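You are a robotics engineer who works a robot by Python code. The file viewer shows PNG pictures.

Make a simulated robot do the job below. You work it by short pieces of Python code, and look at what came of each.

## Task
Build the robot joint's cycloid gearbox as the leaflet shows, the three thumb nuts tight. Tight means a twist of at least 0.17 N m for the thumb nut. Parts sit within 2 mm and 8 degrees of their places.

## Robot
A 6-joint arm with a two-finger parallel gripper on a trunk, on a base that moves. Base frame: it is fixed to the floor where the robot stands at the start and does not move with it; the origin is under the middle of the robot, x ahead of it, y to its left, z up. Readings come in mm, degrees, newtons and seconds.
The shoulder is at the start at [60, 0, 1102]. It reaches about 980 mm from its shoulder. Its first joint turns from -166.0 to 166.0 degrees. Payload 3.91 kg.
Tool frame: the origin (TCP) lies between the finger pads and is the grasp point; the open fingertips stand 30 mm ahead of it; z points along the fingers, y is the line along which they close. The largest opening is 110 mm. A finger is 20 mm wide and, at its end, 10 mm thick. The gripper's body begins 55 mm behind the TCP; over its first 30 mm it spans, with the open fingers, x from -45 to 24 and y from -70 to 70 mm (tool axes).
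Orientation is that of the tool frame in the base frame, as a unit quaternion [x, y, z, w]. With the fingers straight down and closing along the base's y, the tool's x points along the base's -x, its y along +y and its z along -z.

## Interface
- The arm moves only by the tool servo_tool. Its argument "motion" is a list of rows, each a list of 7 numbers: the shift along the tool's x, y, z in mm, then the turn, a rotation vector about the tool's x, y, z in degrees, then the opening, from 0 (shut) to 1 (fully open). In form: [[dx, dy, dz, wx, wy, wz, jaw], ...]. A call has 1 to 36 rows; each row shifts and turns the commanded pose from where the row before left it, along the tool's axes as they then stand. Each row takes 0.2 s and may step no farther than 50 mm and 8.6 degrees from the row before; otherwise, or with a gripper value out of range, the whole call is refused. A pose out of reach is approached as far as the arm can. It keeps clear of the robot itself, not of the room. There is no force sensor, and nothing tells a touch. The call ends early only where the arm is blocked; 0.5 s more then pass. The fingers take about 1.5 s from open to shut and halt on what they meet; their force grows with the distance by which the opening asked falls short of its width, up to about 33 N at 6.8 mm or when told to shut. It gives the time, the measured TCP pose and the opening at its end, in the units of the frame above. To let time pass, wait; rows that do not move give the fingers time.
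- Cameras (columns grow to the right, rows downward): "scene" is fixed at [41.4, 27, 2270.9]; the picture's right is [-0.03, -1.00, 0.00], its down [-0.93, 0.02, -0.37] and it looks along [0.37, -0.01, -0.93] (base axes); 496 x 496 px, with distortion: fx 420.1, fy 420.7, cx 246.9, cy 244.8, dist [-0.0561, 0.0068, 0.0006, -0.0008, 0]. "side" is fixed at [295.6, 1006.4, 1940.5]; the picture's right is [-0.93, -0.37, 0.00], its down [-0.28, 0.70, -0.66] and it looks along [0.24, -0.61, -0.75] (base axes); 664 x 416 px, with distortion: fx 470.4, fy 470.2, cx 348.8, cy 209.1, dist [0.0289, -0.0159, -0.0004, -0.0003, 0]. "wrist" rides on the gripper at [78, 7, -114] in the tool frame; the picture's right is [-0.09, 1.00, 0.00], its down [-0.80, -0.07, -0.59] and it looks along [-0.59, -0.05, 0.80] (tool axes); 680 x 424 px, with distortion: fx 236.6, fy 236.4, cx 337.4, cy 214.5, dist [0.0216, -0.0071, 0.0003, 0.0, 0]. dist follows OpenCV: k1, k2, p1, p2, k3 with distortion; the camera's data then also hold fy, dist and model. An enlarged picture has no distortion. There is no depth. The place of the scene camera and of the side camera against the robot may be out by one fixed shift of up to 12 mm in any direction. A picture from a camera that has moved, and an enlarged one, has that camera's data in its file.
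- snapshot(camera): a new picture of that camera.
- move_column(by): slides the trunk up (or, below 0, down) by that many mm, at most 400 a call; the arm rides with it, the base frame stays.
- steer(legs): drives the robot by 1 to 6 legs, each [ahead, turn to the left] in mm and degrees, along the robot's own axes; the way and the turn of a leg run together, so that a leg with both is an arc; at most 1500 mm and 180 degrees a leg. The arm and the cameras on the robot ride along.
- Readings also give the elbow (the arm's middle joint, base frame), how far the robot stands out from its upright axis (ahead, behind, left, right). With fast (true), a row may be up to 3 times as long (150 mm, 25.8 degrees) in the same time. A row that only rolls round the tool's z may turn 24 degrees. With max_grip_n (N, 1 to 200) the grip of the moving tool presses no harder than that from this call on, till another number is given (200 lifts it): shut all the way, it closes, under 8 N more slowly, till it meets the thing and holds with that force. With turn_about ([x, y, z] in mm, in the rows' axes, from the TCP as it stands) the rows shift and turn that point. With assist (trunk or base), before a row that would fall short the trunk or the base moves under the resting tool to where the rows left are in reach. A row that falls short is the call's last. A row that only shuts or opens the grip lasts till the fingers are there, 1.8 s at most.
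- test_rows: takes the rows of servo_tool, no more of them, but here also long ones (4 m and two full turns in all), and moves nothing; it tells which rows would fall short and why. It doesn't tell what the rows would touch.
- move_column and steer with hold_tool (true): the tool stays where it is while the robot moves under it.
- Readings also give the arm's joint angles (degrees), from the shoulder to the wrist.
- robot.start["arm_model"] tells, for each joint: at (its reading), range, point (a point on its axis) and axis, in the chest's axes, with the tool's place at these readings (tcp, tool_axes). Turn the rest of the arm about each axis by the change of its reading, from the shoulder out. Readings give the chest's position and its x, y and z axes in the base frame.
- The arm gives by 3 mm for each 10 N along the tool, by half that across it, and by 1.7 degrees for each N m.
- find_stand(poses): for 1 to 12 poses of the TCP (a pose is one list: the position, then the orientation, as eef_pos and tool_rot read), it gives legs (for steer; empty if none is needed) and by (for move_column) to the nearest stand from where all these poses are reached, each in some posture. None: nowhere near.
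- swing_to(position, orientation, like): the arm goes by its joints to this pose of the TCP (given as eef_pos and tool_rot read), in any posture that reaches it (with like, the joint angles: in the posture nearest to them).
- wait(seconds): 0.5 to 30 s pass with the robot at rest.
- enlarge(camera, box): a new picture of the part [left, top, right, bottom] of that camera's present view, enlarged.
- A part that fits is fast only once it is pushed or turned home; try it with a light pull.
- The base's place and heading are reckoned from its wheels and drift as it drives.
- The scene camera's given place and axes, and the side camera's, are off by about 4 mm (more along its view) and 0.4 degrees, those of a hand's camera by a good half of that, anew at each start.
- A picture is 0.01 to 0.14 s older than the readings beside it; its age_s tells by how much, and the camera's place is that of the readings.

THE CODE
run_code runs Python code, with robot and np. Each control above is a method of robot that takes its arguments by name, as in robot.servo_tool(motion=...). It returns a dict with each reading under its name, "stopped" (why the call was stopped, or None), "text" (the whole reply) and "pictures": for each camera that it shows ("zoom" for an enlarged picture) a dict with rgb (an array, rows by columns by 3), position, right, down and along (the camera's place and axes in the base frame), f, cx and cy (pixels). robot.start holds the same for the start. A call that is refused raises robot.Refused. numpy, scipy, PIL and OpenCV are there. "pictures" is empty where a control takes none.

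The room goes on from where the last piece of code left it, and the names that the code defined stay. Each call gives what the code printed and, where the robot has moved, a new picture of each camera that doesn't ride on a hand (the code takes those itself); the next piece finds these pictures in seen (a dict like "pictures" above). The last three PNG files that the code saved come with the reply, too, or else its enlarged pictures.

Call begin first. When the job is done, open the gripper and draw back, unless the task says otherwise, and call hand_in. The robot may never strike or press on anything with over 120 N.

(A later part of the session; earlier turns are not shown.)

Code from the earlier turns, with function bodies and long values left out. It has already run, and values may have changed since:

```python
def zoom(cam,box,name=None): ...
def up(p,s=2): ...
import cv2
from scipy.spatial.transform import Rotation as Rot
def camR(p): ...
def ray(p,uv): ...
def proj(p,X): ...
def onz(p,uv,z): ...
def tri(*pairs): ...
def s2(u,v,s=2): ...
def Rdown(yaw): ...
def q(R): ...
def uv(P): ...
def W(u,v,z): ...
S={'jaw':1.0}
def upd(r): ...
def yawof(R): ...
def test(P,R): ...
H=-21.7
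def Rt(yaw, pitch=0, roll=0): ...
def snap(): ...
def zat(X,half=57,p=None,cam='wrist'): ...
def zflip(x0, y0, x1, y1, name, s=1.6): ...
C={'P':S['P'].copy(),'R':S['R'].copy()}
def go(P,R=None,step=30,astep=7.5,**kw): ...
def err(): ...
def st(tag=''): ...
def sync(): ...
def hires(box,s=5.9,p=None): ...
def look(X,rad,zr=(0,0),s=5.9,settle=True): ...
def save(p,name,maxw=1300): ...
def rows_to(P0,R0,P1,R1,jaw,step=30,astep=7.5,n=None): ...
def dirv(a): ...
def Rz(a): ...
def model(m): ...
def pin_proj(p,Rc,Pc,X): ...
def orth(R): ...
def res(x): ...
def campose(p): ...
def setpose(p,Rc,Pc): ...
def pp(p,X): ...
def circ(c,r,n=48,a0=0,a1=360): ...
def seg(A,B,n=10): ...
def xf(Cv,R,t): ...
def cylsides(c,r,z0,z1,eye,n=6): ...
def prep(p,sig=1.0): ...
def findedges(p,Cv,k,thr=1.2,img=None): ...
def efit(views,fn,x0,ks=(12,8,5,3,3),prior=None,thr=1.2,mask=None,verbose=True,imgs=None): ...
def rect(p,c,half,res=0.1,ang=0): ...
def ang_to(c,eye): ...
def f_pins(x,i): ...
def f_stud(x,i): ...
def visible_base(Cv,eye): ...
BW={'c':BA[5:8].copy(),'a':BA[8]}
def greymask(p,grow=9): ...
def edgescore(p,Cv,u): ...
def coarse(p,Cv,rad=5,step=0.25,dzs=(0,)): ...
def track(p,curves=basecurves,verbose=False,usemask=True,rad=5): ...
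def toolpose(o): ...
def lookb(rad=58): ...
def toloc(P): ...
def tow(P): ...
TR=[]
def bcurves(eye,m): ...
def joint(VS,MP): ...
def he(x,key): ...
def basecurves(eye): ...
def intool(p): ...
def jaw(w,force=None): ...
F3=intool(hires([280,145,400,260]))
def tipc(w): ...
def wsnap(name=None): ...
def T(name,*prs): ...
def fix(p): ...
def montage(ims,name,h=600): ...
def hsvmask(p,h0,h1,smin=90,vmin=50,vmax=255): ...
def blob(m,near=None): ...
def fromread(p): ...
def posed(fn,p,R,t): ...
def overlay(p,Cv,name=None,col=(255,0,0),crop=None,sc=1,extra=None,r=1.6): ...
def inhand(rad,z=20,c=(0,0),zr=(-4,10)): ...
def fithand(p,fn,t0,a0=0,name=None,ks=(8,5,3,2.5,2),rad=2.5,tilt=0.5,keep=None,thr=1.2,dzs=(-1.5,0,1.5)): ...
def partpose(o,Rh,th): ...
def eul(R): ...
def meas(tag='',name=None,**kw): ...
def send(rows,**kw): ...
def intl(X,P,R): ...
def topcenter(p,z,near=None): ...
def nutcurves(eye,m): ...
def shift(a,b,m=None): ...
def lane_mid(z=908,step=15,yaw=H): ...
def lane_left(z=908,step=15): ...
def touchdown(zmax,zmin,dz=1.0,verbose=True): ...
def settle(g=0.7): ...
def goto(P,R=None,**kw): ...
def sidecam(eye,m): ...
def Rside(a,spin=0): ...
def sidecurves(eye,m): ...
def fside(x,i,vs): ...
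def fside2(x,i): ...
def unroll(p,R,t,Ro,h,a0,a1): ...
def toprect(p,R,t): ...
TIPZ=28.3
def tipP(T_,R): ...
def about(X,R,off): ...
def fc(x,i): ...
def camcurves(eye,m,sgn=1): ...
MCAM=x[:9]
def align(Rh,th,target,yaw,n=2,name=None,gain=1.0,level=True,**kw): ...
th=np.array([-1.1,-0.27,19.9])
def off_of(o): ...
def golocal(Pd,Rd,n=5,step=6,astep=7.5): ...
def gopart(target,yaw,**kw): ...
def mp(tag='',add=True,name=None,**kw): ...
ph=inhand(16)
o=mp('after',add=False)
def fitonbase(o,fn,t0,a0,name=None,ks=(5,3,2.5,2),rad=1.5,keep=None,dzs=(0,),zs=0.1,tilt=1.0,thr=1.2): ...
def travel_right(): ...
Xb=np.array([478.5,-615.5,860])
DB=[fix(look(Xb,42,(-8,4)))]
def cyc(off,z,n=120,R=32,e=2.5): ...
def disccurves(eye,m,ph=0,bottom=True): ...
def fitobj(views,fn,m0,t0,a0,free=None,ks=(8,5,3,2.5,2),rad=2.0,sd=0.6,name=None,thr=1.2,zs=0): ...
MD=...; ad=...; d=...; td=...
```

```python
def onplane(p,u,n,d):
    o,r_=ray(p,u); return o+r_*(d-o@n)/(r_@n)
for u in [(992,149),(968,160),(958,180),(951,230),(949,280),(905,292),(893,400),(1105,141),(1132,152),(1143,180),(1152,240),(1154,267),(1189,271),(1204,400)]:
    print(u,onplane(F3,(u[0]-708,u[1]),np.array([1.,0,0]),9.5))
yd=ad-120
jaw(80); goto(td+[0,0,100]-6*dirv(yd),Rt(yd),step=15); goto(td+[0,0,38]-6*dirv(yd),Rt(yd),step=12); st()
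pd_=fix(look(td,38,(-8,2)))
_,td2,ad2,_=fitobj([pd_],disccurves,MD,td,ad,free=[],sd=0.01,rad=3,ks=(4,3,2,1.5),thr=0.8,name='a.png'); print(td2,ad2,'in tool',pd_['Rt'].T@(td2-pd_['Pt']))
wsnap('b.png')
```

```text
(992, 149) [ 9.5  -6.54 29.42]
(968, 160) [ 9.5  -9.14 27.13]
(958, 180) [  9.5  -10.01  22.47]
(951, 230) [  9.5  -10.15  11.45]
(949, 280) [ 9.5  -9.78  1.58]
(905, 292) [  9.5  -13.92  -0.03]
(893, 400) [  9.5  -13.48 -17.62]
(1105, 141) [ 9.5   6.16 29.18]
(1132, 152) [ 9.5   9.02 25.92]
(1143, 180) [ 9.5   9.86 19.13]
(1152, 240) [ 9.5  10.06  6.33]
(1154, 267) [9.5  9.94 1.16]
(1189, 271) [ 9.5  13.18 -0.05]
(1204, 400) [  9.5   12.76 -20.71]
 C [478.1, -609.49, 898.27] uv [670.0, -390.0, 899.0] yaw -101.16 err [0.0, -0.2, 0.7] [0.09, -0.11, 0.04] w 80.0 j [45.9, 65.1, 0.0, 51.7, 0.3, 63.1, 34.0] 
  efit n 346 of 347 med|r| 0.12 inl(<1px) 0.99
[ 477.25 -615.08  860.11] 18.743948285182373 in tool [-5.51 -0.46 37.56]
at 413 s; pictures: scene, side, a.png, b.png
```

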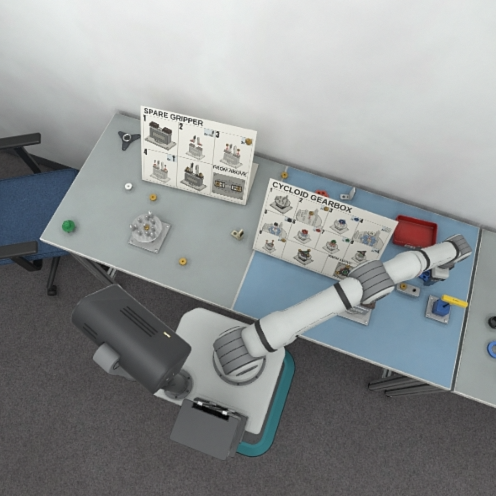

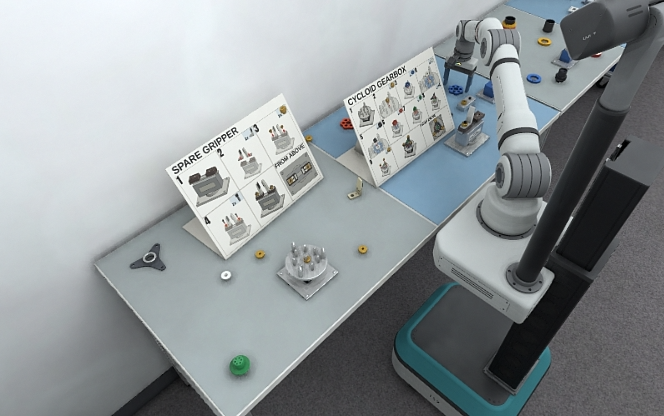

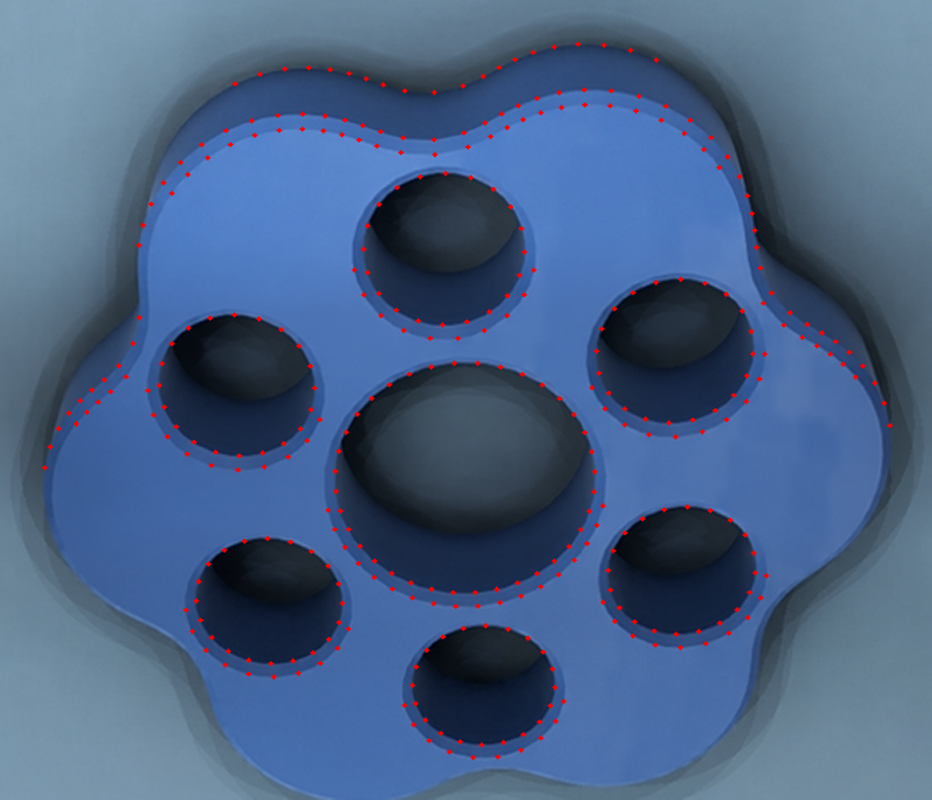

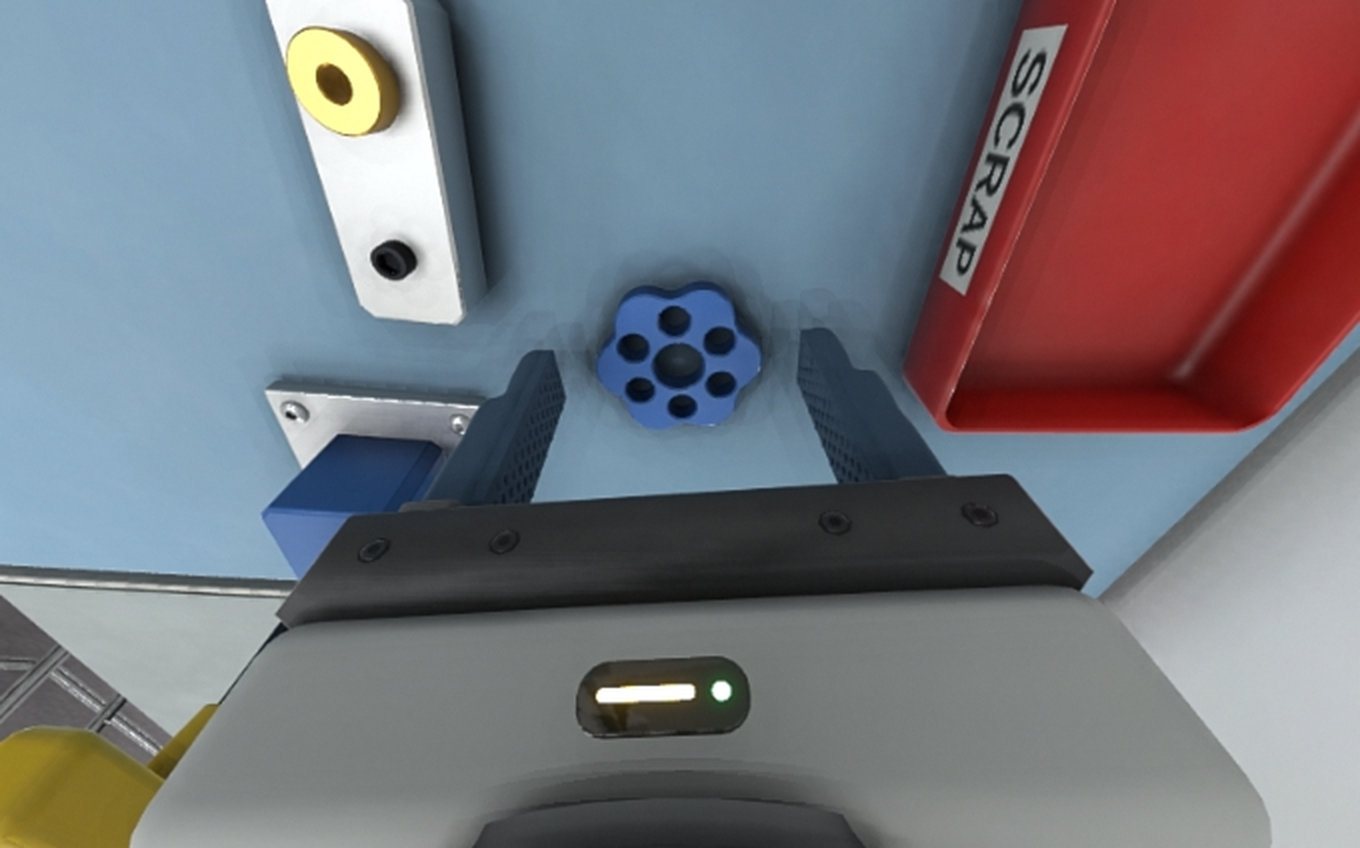

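```python
def servo_grasp(fn,want,a0,rad,tol=(0.5,0.8,0.6),n=4,**kw):
    """move until the part (still on the table) is at 'want' in the tool frame"""
    t=np.array(want,float)
    for i in range(n):
        p=inhand(rad,want[2],want[:2]); R,t=fithand(p,fn,t,a0,tilt=0.3,ks=(4,3,2,1.5),thr=0.8,**kw); d=t-np.array(want)
        if np.all(abs(d)<tol): break
        if i<n-1: go(C['P']+C['R']@d*0.8,step=4); t=np.array(want,float)
    return R,t
go(C['P']+C['R']@np.array([0.5,-0.4,16]),step=5)
fblue=lambda e:disccurves(e,MD)
R_,t_=servo_grasp(fblue,[-6,-0.25,21.5],0,36); st()
print(jaw(0,force=200)); go(C['P']+[0,0,4],step=2)
ph=inhand(36,21,(-6,0)); Rh,th=fithand(ph,fblue,t_,0,'a.png',tilt=1,ks=(4,3,2,1.5),thr=0.8)
go(C['P']+[0,0,8],step=8); go(C['P']+[0,0,-8],step=8); upd(robot.wait(seconds=3))
ph=inhand(36,21,(-6,0)); Rh,th=fithand(ph,fblue,th,0,tilt=1,ks=(4,3,2,1.5),thr=0.8); print(S['w'])
```

```text
efit n 346 of 349 med|r| 0.11 inl(<1px) 0.99
  in hand t [-6.24 -1.32 22.24] rot [ 0.24  0.   -0.15]
  efit n 350 of 349 med|r| 0.11 inl(<1px) 0.98
  in hand t [-6.38 -0.46 21.46] rot [ 0.24 -0.01 -0.15]
 C [476.95, -608.92, 881.68] uv [670.0, -389.0, 882.0] yaw -101.16 err [1.6, -0.6, -0.1] [0.09, -0.11, 0.04] w 80.0 j [45.9, 66.3, 0.0, 51.9, 0.3, 61.7, 34.0] 
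58.3
  efit n 349 of 349 med|r| 0.15 inl(<1px) 1.00
  in hand t [-6.3  -0.31 21.09] rot [ 0.23  0.08 -0.15]
  efit n 349 of 349 med|r| 0.14 inl(<1px) 0.99
  in hand t [-6.3  -0.31 21.09] rot [ 0.24  0.08 -0.15]
58.3
at 423 s; pictures: scene, side, a.png
```

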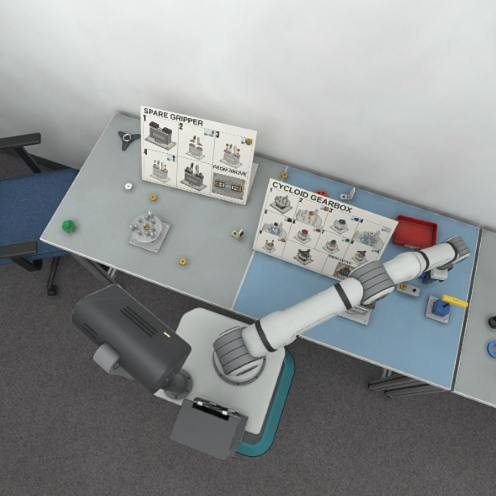

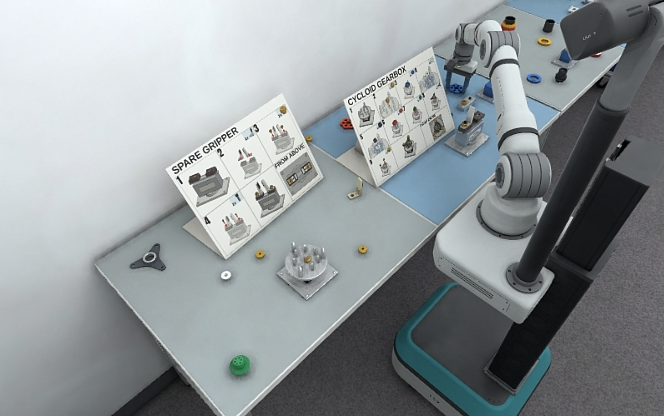

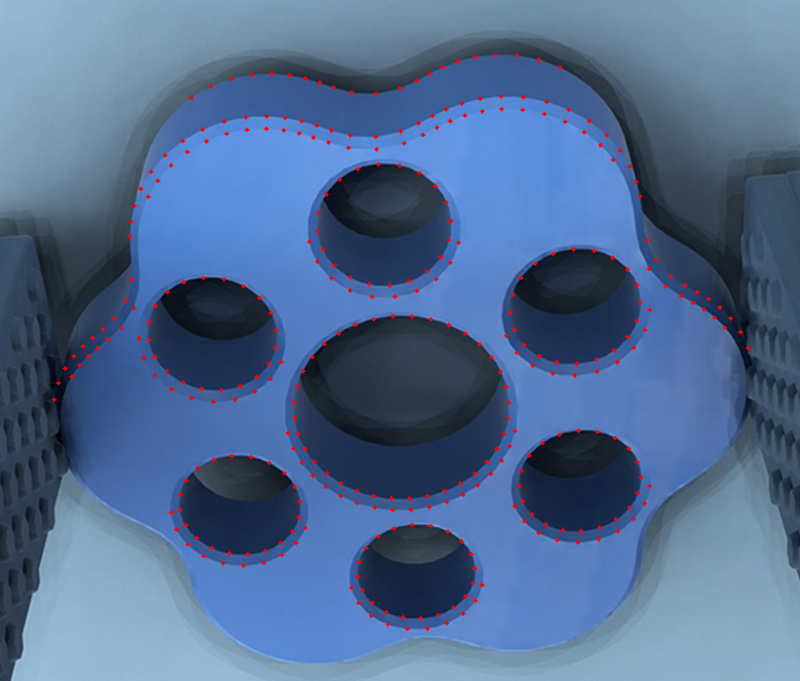

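```python
go([C['P'][0],C['P'][1],930],step=8)
go(W(665,-345,930),Rt(H-55),step=12,astep=5); go(W(650,-315,930),Rt(H),step=12,astep=5); go(W(440,-315,930),Rt(H),step=12); print(S['w'])
go(W(380,-310,912),Rt(H),step=12); lane_left(912,12); st()
go(W(455,330,912),Rt(30),step=12); go(W(468,400,915),Rt(68.2),step=12,astep=5); settle()
go([C['P'][0],C['P'][1],1000],step=10); go(tow([8.8,0,60]),Rt(BW['a']+180),step=10); settle(); st()
ph=inhand(36,21,(-6,0)); Rh,th=fithand(ph,fblue,th,0,tilt=1,ks=(4,3,2,1.5),thr=0.8)
OFF=[]; mp('a'); gopart([2.5,0,30],0); o=mp('30',name='a.png')
```

```text
58.3
 C [493.99, -24.38, 912.0] uv [467.0, 157.0, 912.0] yaw -21.70 err [-2.1, -2.8, 0.1] [-0.32, 0.18, -0.2] w 58.3 j [-5.5, 20.7, 0.0, 143.8, -1.0, 15.6, 7.4] 
 C [653.82, 375.4, 999.21] uv [469.0, 590.0, 999.0] yaw 68.35 err [-0.1, -0.7, -0.2] [-0.05, 0.01, 0.05] w 58.3 j [-55.5, 33.6, 0.0, 96.7, -0.2, 49.8, -33.7] 
  efit n 346 of 349 med|r| 0.19 inl(<1px) 0.99
  in hand t [-6.33 -0.31 21.12] rot [ 0.24  0.09 -0.17]
a part [ 3.43  0.51 38.  ] eul [ 0.41 -0.04 -0.06] dev [-0.7  -0.18 -0.37  0.15 -0.02  0.  ] w 58.3 (171, 0.25)
30 part [ 2.18  0.42 29.58] eul [-0.31  0.2  -0.05] dev [-0.24  0.53 -0.44 -0.31  0.2  -0.05] w 58.3 (175, 0.28)
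at 462 s; pictures: scene, side, a.png
```

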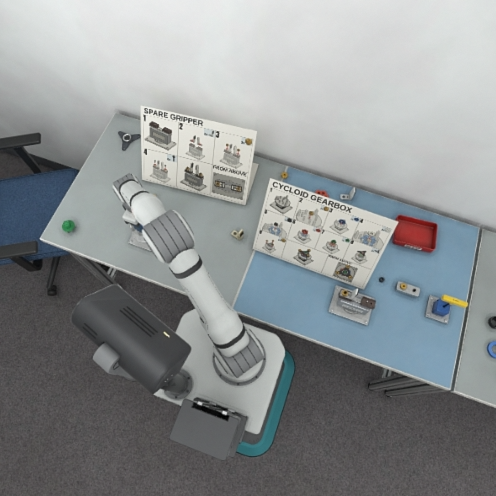

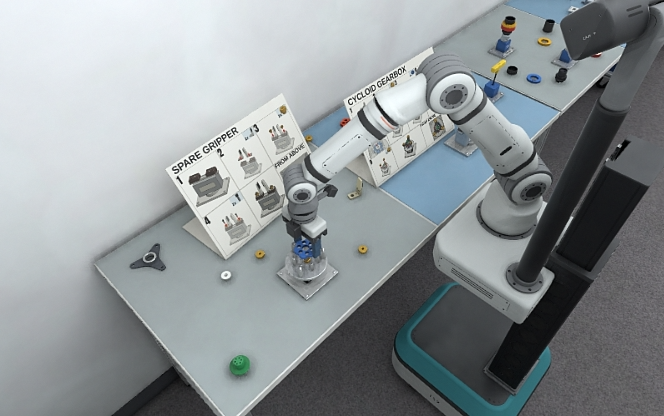

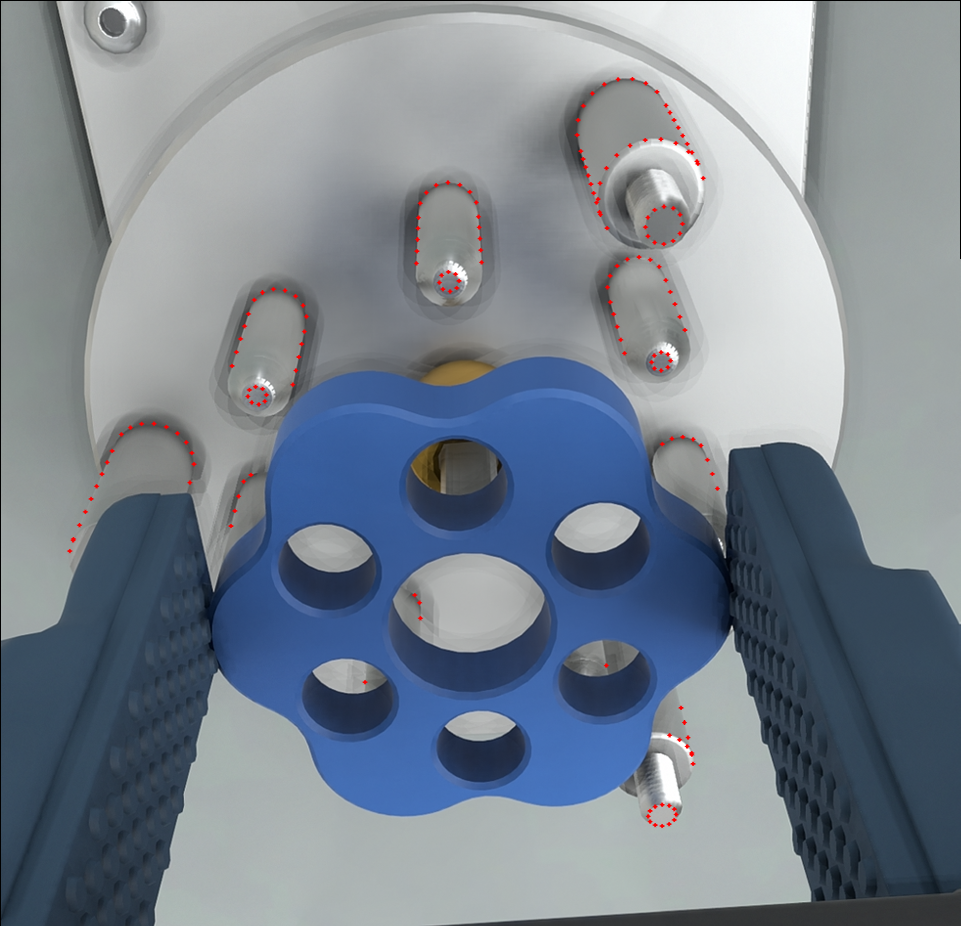

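```python
gopart([2.5,0,20],0); mp('20')
gopart([2.5,-0.3,15],0); mp('15')
gopart([2.5,-0.6,12],0); mp('12')
gopart([2.5,-0.6,8.5],0,step=1); o=mp('8.5',add=False)
gopart([2.5,-0.1,5],0,step=1); o=mp('5',add=False,name='a.png')
ph=inhand(36,21,(-6,0)); fithand(ph,fblue,th,0,tilt=1,ks=(4,3,2,1.5),thr=0.8)
```

```text
20 part [ 2.88  0.62 20.36] eul [ 0.11  0.05 -0.07] dev [ 0.4   0.57  0.36  0.11  0.05 -0.07] w 58.3 (169, 0.27)
15 part [ 3.09 -0.23 14.88] eul [ 0.08  0.06 -0.09] dev [ 0.62  0.04 -0.12  0.08  0.06 -0.09] w 58.3 (181, 0.32)
12 part [ 2.29 -1.33 12.65] eul [ 0.1   0.08 -0.1 ] dev [-0.18 -0.77  0.65  0.1   0.08 -0.1 ] w 58.3 (185, 0.3)
8.5 part [ 1.97 -0.94  8.6 ] eul [ 0.09  0.06 -0.08] dev [-0.51 -0.38  0.1   0.09  0.06 -0.08] w 58.3 (169, 0.32)
5 part [ 1.64 -0.14  5.16] eul [ 0.09  0.09 -0.09] dev [-0.83 -0.08  0.15  0.09  0.09 -0.09] w 58.3 (167, 0.24)
  efit n 347 of 349 med|r| 0.19 inl(<1px) 0.99
  in hand t [-6.32 -0.31 21.12] rot [ 0.22  0.1  -0.15]
at 469 s; pictures: scene, side, a.png
```

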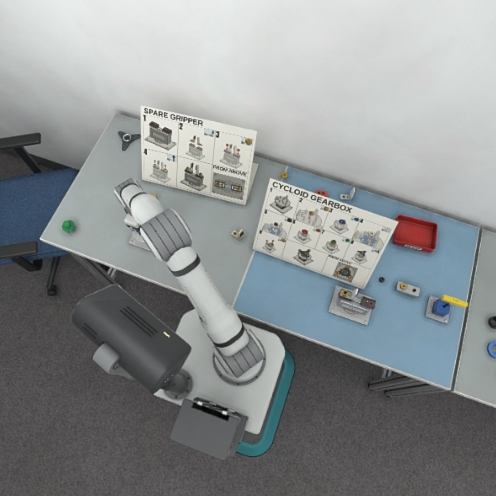

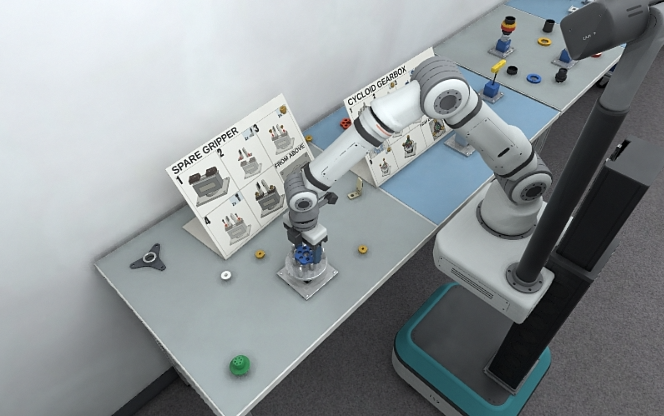

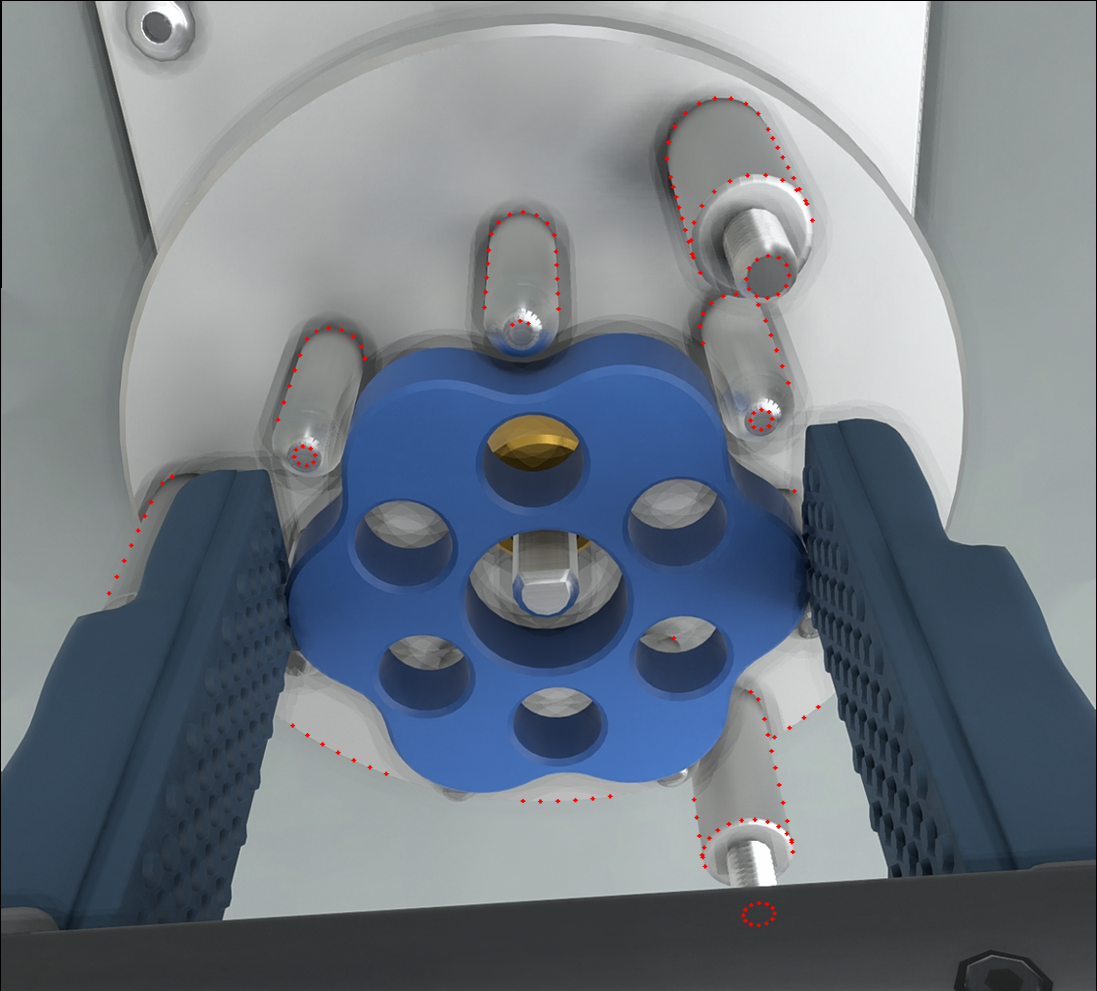

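```python
OFF.append(off_of(TR[-2])); OFF.append(off_of(TR[-1]))
for z in (2,-1,-5,-8.5,-11):
    gopart([2.5,0,z],0,step=1,n=7); o=mp(str(z),add=False)
    if partpose(o,Rh,th)[1][2]-z>2.0: print('stop'); break
overlay(o,o['Cv'],'a.png')
ph=inhand(36,21,(-6,0)); fithand(ph,fblue,th,0,tilt=1,ks=(4,3,2,1.5),thr=0.8)
```

```text
2 part [ 1.63 -0.18  1.79] eul [ 0.14  0.03 -0.08] dev [-0.89 -0.23 -0.31  0.1   0.   -0.05] w 58.3 (174, 0.28)
-1 part [ 1.97 -0.33 -1.44] eul [ 0.08  0.08 -0.11] dev [-0.52 -0.36 -0.55  0.04  0.06 -0.07] w 58.3 (167, 0.3)
-5 part [ 2.41 -0.3  -6.01] eul [ 0.12  0.07 -0.08] dev [-0.08 -0.34 -1.12  0.08  0.04 -0.04] w 58.3 (156, 0.32)
-8.5 part [ 2.12 -0.49 -9.13] eul [ 0.25  0.08 -0.04] dev [-0.37 -0.58 -0.74  0.21  0.05 -0.  ] w 58.3 (150, 0.29)
-11 part [  1.72  -0.26 -11.84] eul [ 0.16 -0.02 -0.05] dev [-0.81 -0.32 -0.94  0.12 -0.05 -0.01] w 58.3 (153, 0.33)
  efit n 334 of 349 med|r| 0.23 inl(<1px) 0.95
  in hand t [-6.31 -0.32 21.09] rot [ 0.19  0.04 -0.14]
at 477 s; pictures: scene, side, a.png
```

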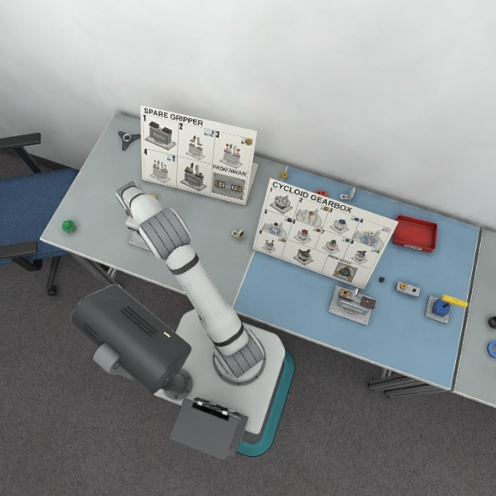

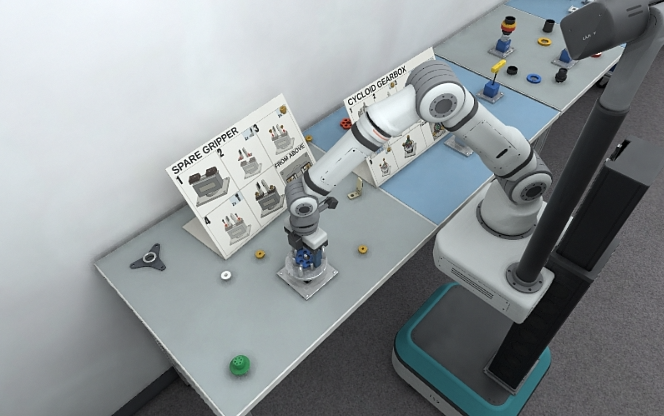

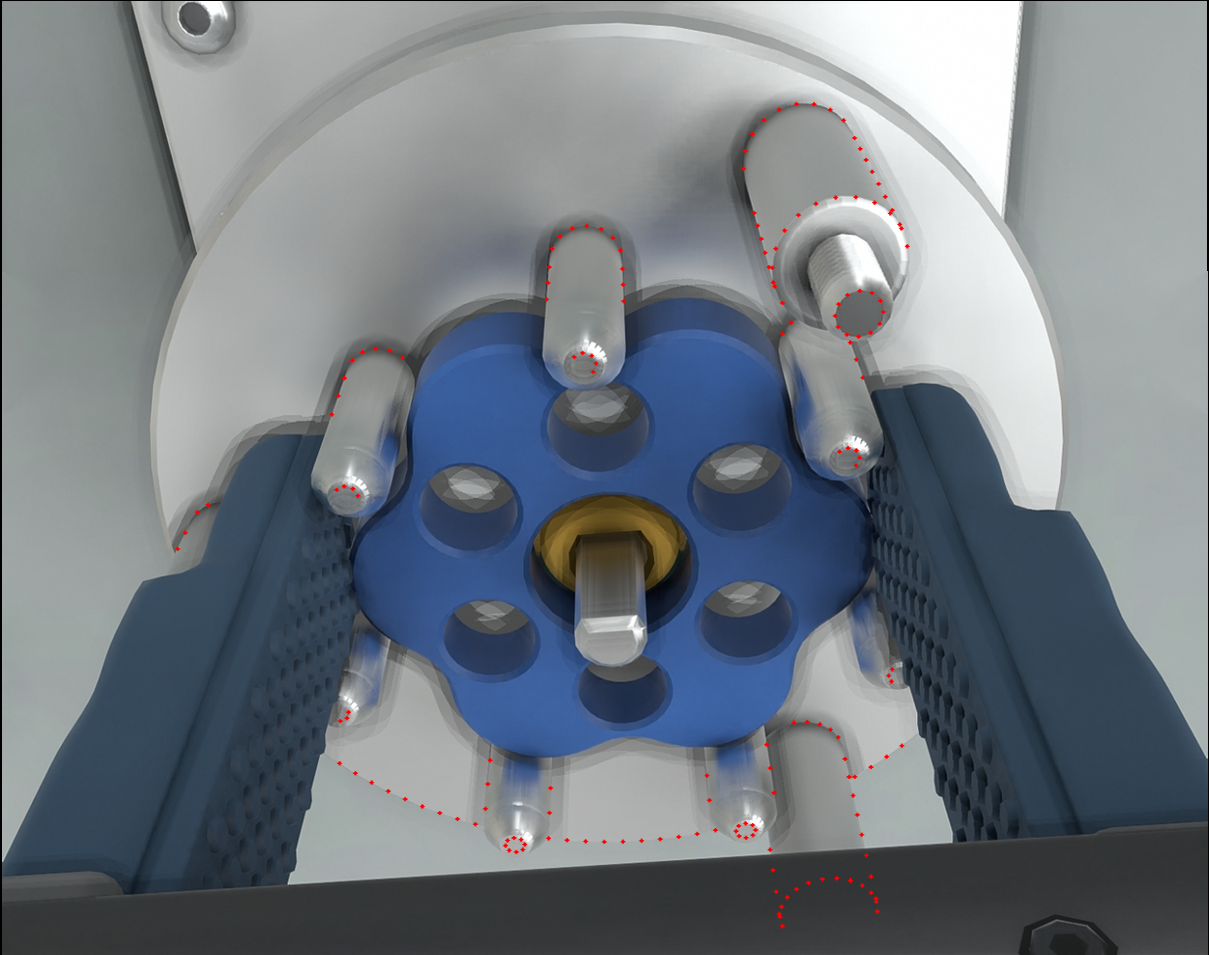

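```python
for z in (-14.5,-16.8):
    gopart([2.5,0,z],0,step=1,n=7); o=mp(str(z),add=False)
print(jaw(62.2)); o=mp('open',add=False)
gopart([2.6,-0.2,-6],0,step=2,n=7); o=mp('up',add=False)
fitonbase(o,fblue,[2.5,0,-17],0,thr=0.8)
gopart([2.6,-0.3,35],0,step=5,n=7); jaw(90); o=mp('clear',add=False)
fitonbase(o,fblue,[2.5,0,-17],0,'a.png',thr=0.8)
```

```text
-14.5 part [  2.01  -0.34 -15.25] eul [ 0.11  0.03 -0.09] dev [-0.5  -0.39 -0.86  0.07  0.   -0.05] w 58.3 (151, 0.28)
-16.8 part [  2.16  -0.49 -17.41] eul [ 0.22  0.1  -0.04] dev [-0.32 -0.56 -0.72  0.18  0.07 -0.01] w 58.3 (133, 0.37)
61.6
open part [  2.06  -1.43 -17.68] eul [ 0.41  0.14 -0.04] dev [-0.41 -1.57 -1.    0.37  0.12 -0.01] w 61.6 (136, 0.29)
up part [  1.68  -1.52 -10.63] eul [-0.18 -0.13  0.16] dev [-0.99 -1.23 -4.71 -0.21 -0.16  0.19] w 61.4 (161, 0.31)
  efit n 199 of 291 med|r| 0.70 inl(<1px) 0.62
  on base t [  1.73  -1.08 -15.96] eul [2.8  0.73 1.58]
clear part [ 1.64  0.03 34.18] eul [ 0.05  0.01 -0.08] dev [-0.98  0.31 -0.93  0.01 -0.01 -0.05] w 89.6 (274, 0.23)
  efit n 297 of 303 med|r| 0.14 inl(<1px) 0.97
  on base t [  2.03  -0.19 -17.7 ] eul [ 0.02 -0.04 -0.05]
at 489 s; pictures: scene, side, a.png
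```

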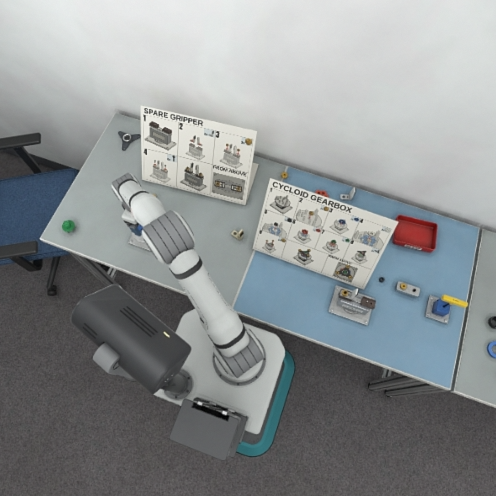

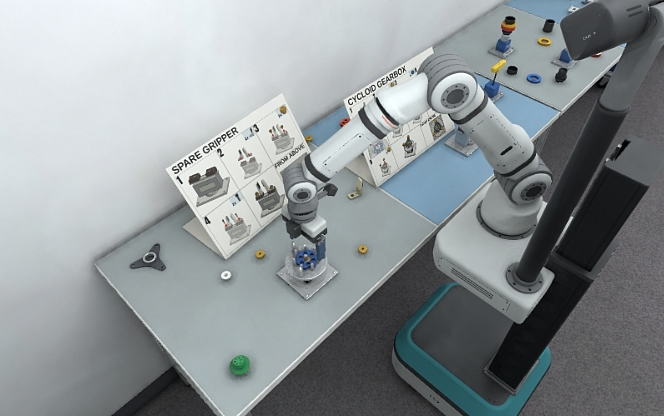

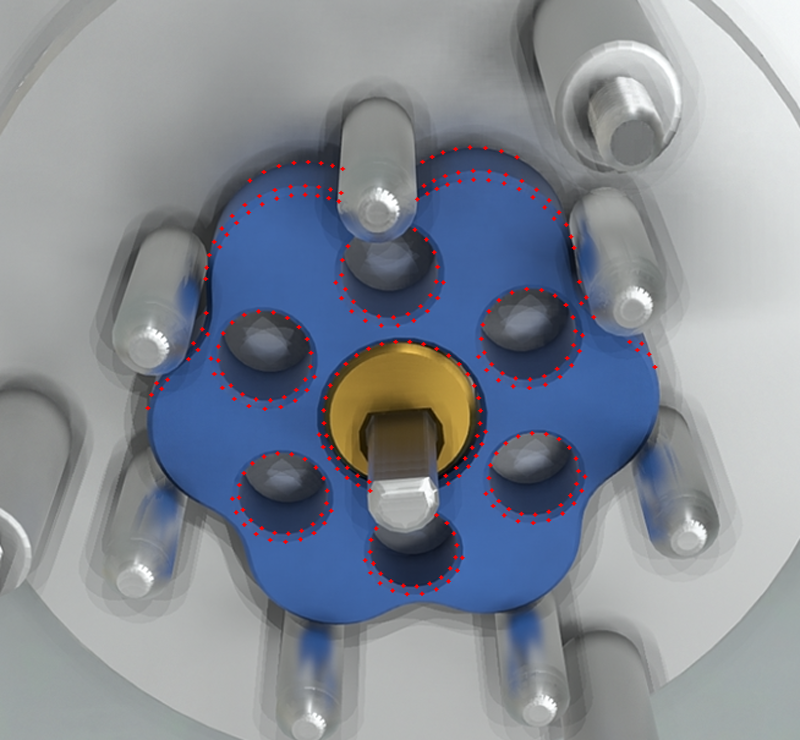

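```python
MD=np.array([0.33,0.72,10.03,17.5,5.375,9.24,0.72])
travel_right(); jaw(44)
Xk=W(589.5,-249,861); yk=H+90
go(W(560,-300,1090),Rt(yk))
goto(about(Xk+[0,0,140]-30*dirv(yk),Rt(yk,12),[0,0,22]),Rt(yk,12)); st()
k1=fix(look(Xk,22,(-10,2))); pw1=wsnap('b.png')
goto(about(Xk+[0,0,70]-20*dirv(yk),Rt(yk,12),[0,0,22]),Rt(yk,12),step=12); st()
k2=fix(look(Xk,22,(-10,2))); pw2=wsnap('c.png')
def bright(im,g=2.2): return (255*(im/255.)**(1/g)).astype(np.uint8)
montage([bright(rect(p,Xk,16,0.05)) for p in (k1,k2)],'a.png')
```

```text
C [443.04, -482.03, 1021.91] uv [590.0, -285.0, 1021.0] yaw 68.36 err [0.3, -0.9, -0.9] [0.06, -0.18, 0.07] w 43.9 j [47.0, 40.6, 0.0, 80.7, 9.3, 67.6, -140.7] 
 C [446.46, -472.81, 952.51] uv [590.0, -275.0, 952.0] yaw 68.31 err [-0.2, -1.0, -0.0] [0.07, 0.17, 0.06] w 43.9 j [46.3, 44.9, 0.0, 84.5, 9.6, 59.7, -141.2]
at 512 s; pictures: scene, side, b.png, c.png, a.png
```

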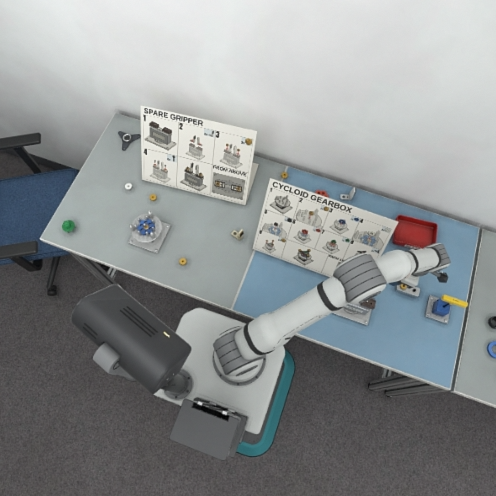

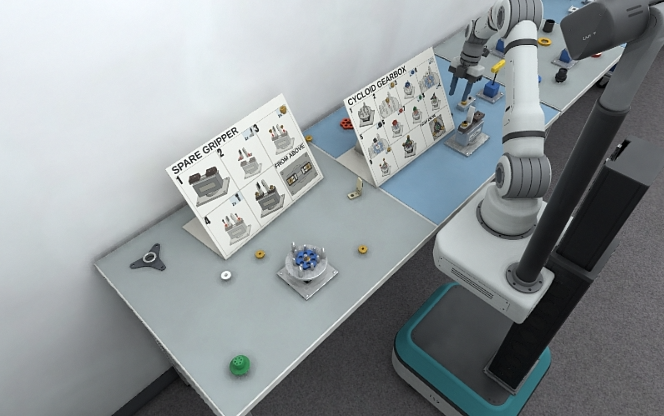

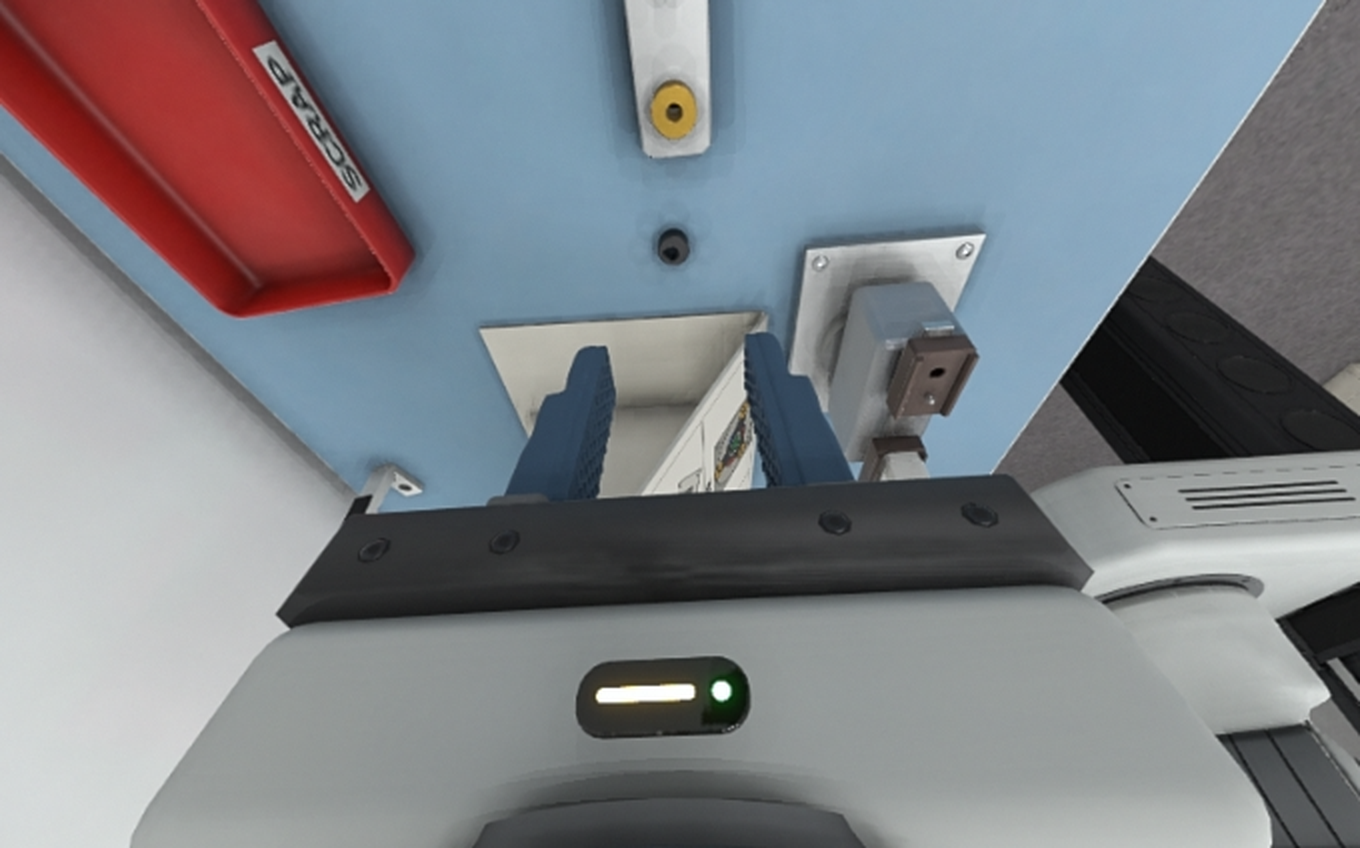

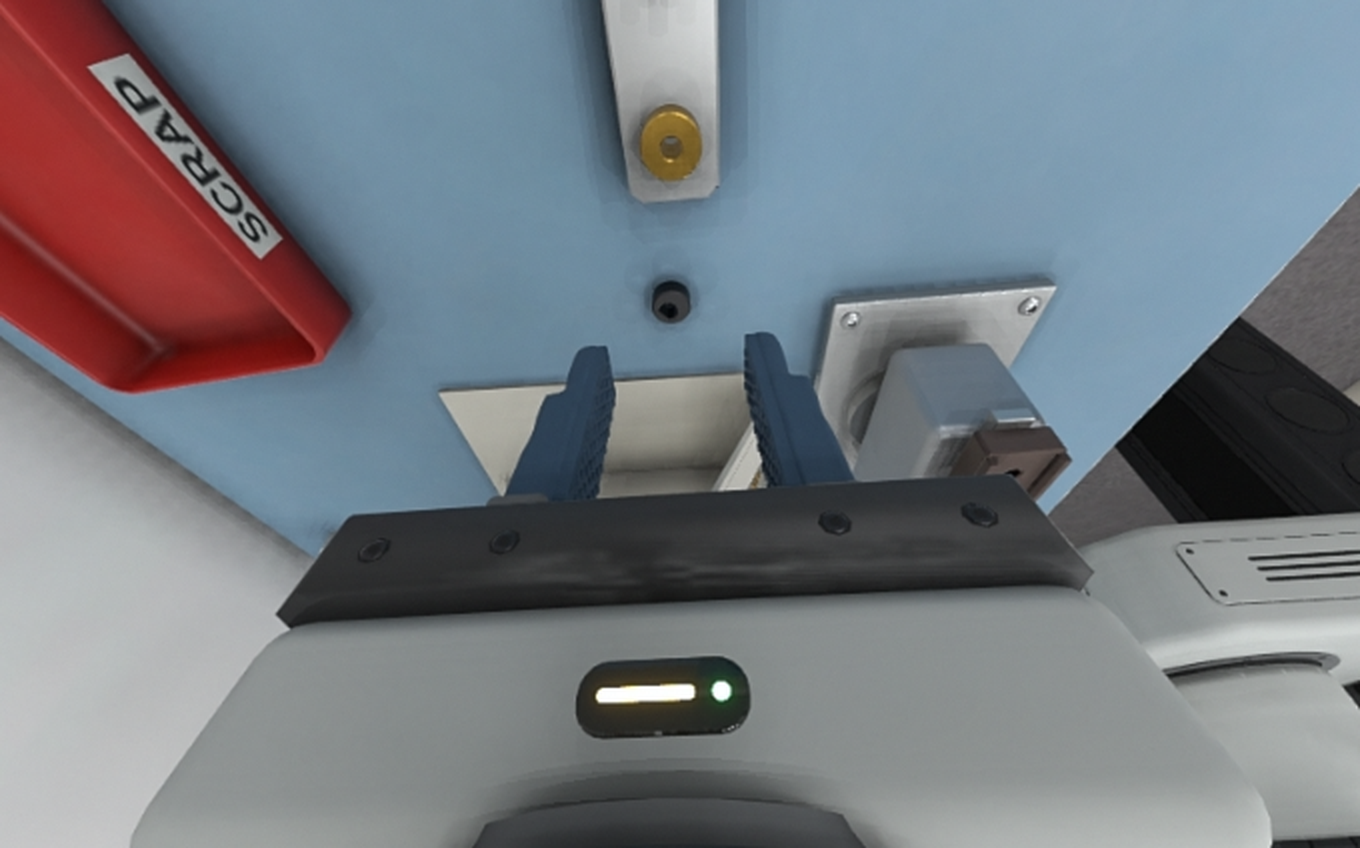

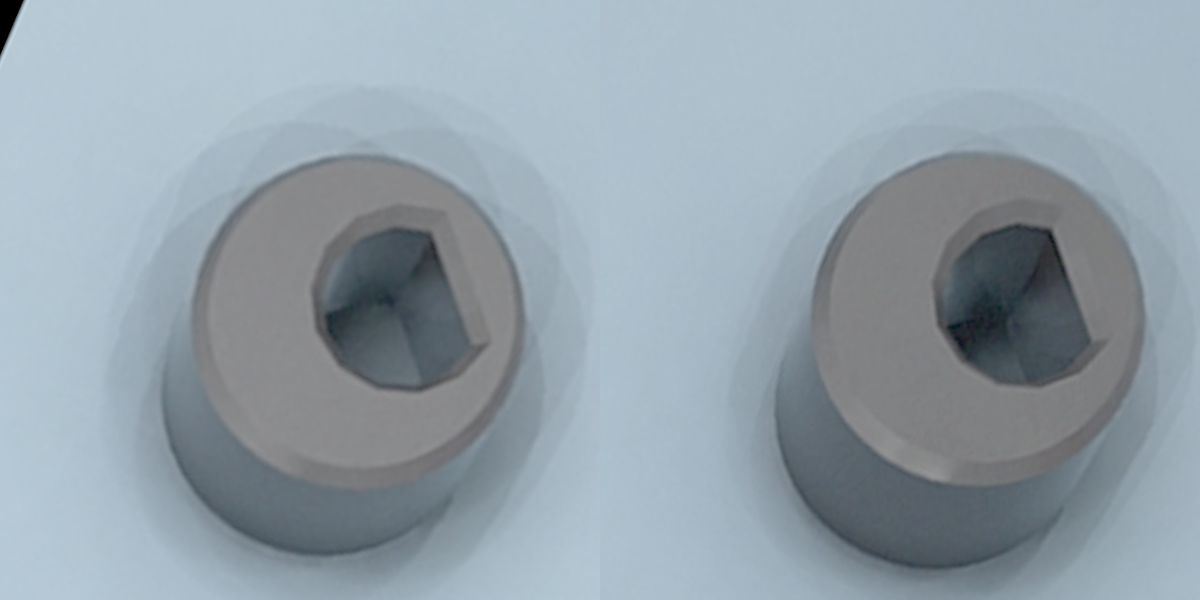

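```python
fblack=lambda e:camcurves(e,MCAM,-1)
def gam(p,g=1.8):
    q_={k:v for k,v in p.items() if not k.startswith('_')}; q_['rgb']=bright(p['rgb'],g); return q_
_,tk,ak,d=fitobj([gam(k1),gam(k2)],lambda e,m:camcurves(e,m,-1),MCAM,Xk+[3.6,-1,0],18,free=[],ks=(4,3,2,2),thr=0.7,name='a.png',zs=0.5); print(tk,ak,d,uv(tk))
for u in [(440,392),(745,373)]: print('foot',uv(onz(pw2,s2(*u),852)))
Rk=Rt(yk,12); top=np.array([tk[0],tk[1],860.8])
Pk=about(top+[0,0,-6.7],Rk,[0,0,TIPZ])
go(Pk-Rk[:,2]*25,Rk,step=10); settle(0.5); go(Pk-Rk[:,2]*14,Rk,step=6); k3=fix(look(tk,16,(-10,2)))
_,tk,ak,d=fitobj([gam(k3)],lambda e,m:camcurves(e,m,-1),MCAM,tk,ak,free=[],ks=(4,3,2,2),thr=0.7,sd=0.01,zs=0.3); print(tk,ak)
print('off in tool',k3['Rt'].T@(tk+[0,0,-6.7]-k3['Pt'])); wsnap('b.png'); up(zat(tk+[0,0,80],50,cam='scene'),2).save('c.png')
```

```text
efit n 323 of 332 med|r| 0.16 inl(<1px) 0.88
[ 459.3  -450.35  861.6 ] 18.955034258561838 [[-0.51 -0.02  0.06]
 [ 0.51  0.02  0.33]] [ 593.27 -248.61  861.6 ]
foot [ 728.11 -198.07  852.  ]
foot [ 557.09 -194.94  852.  ]
  efit n 165 of 166 med|r| 0.14 inl(<1px) 0.95
[ 459.58 -449.67  861.31] 19.47988241291651
off in tool [-0.73  0.29 42.22]
at 515 s; pictures: scene, side, a.png, b.png, c.png
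```

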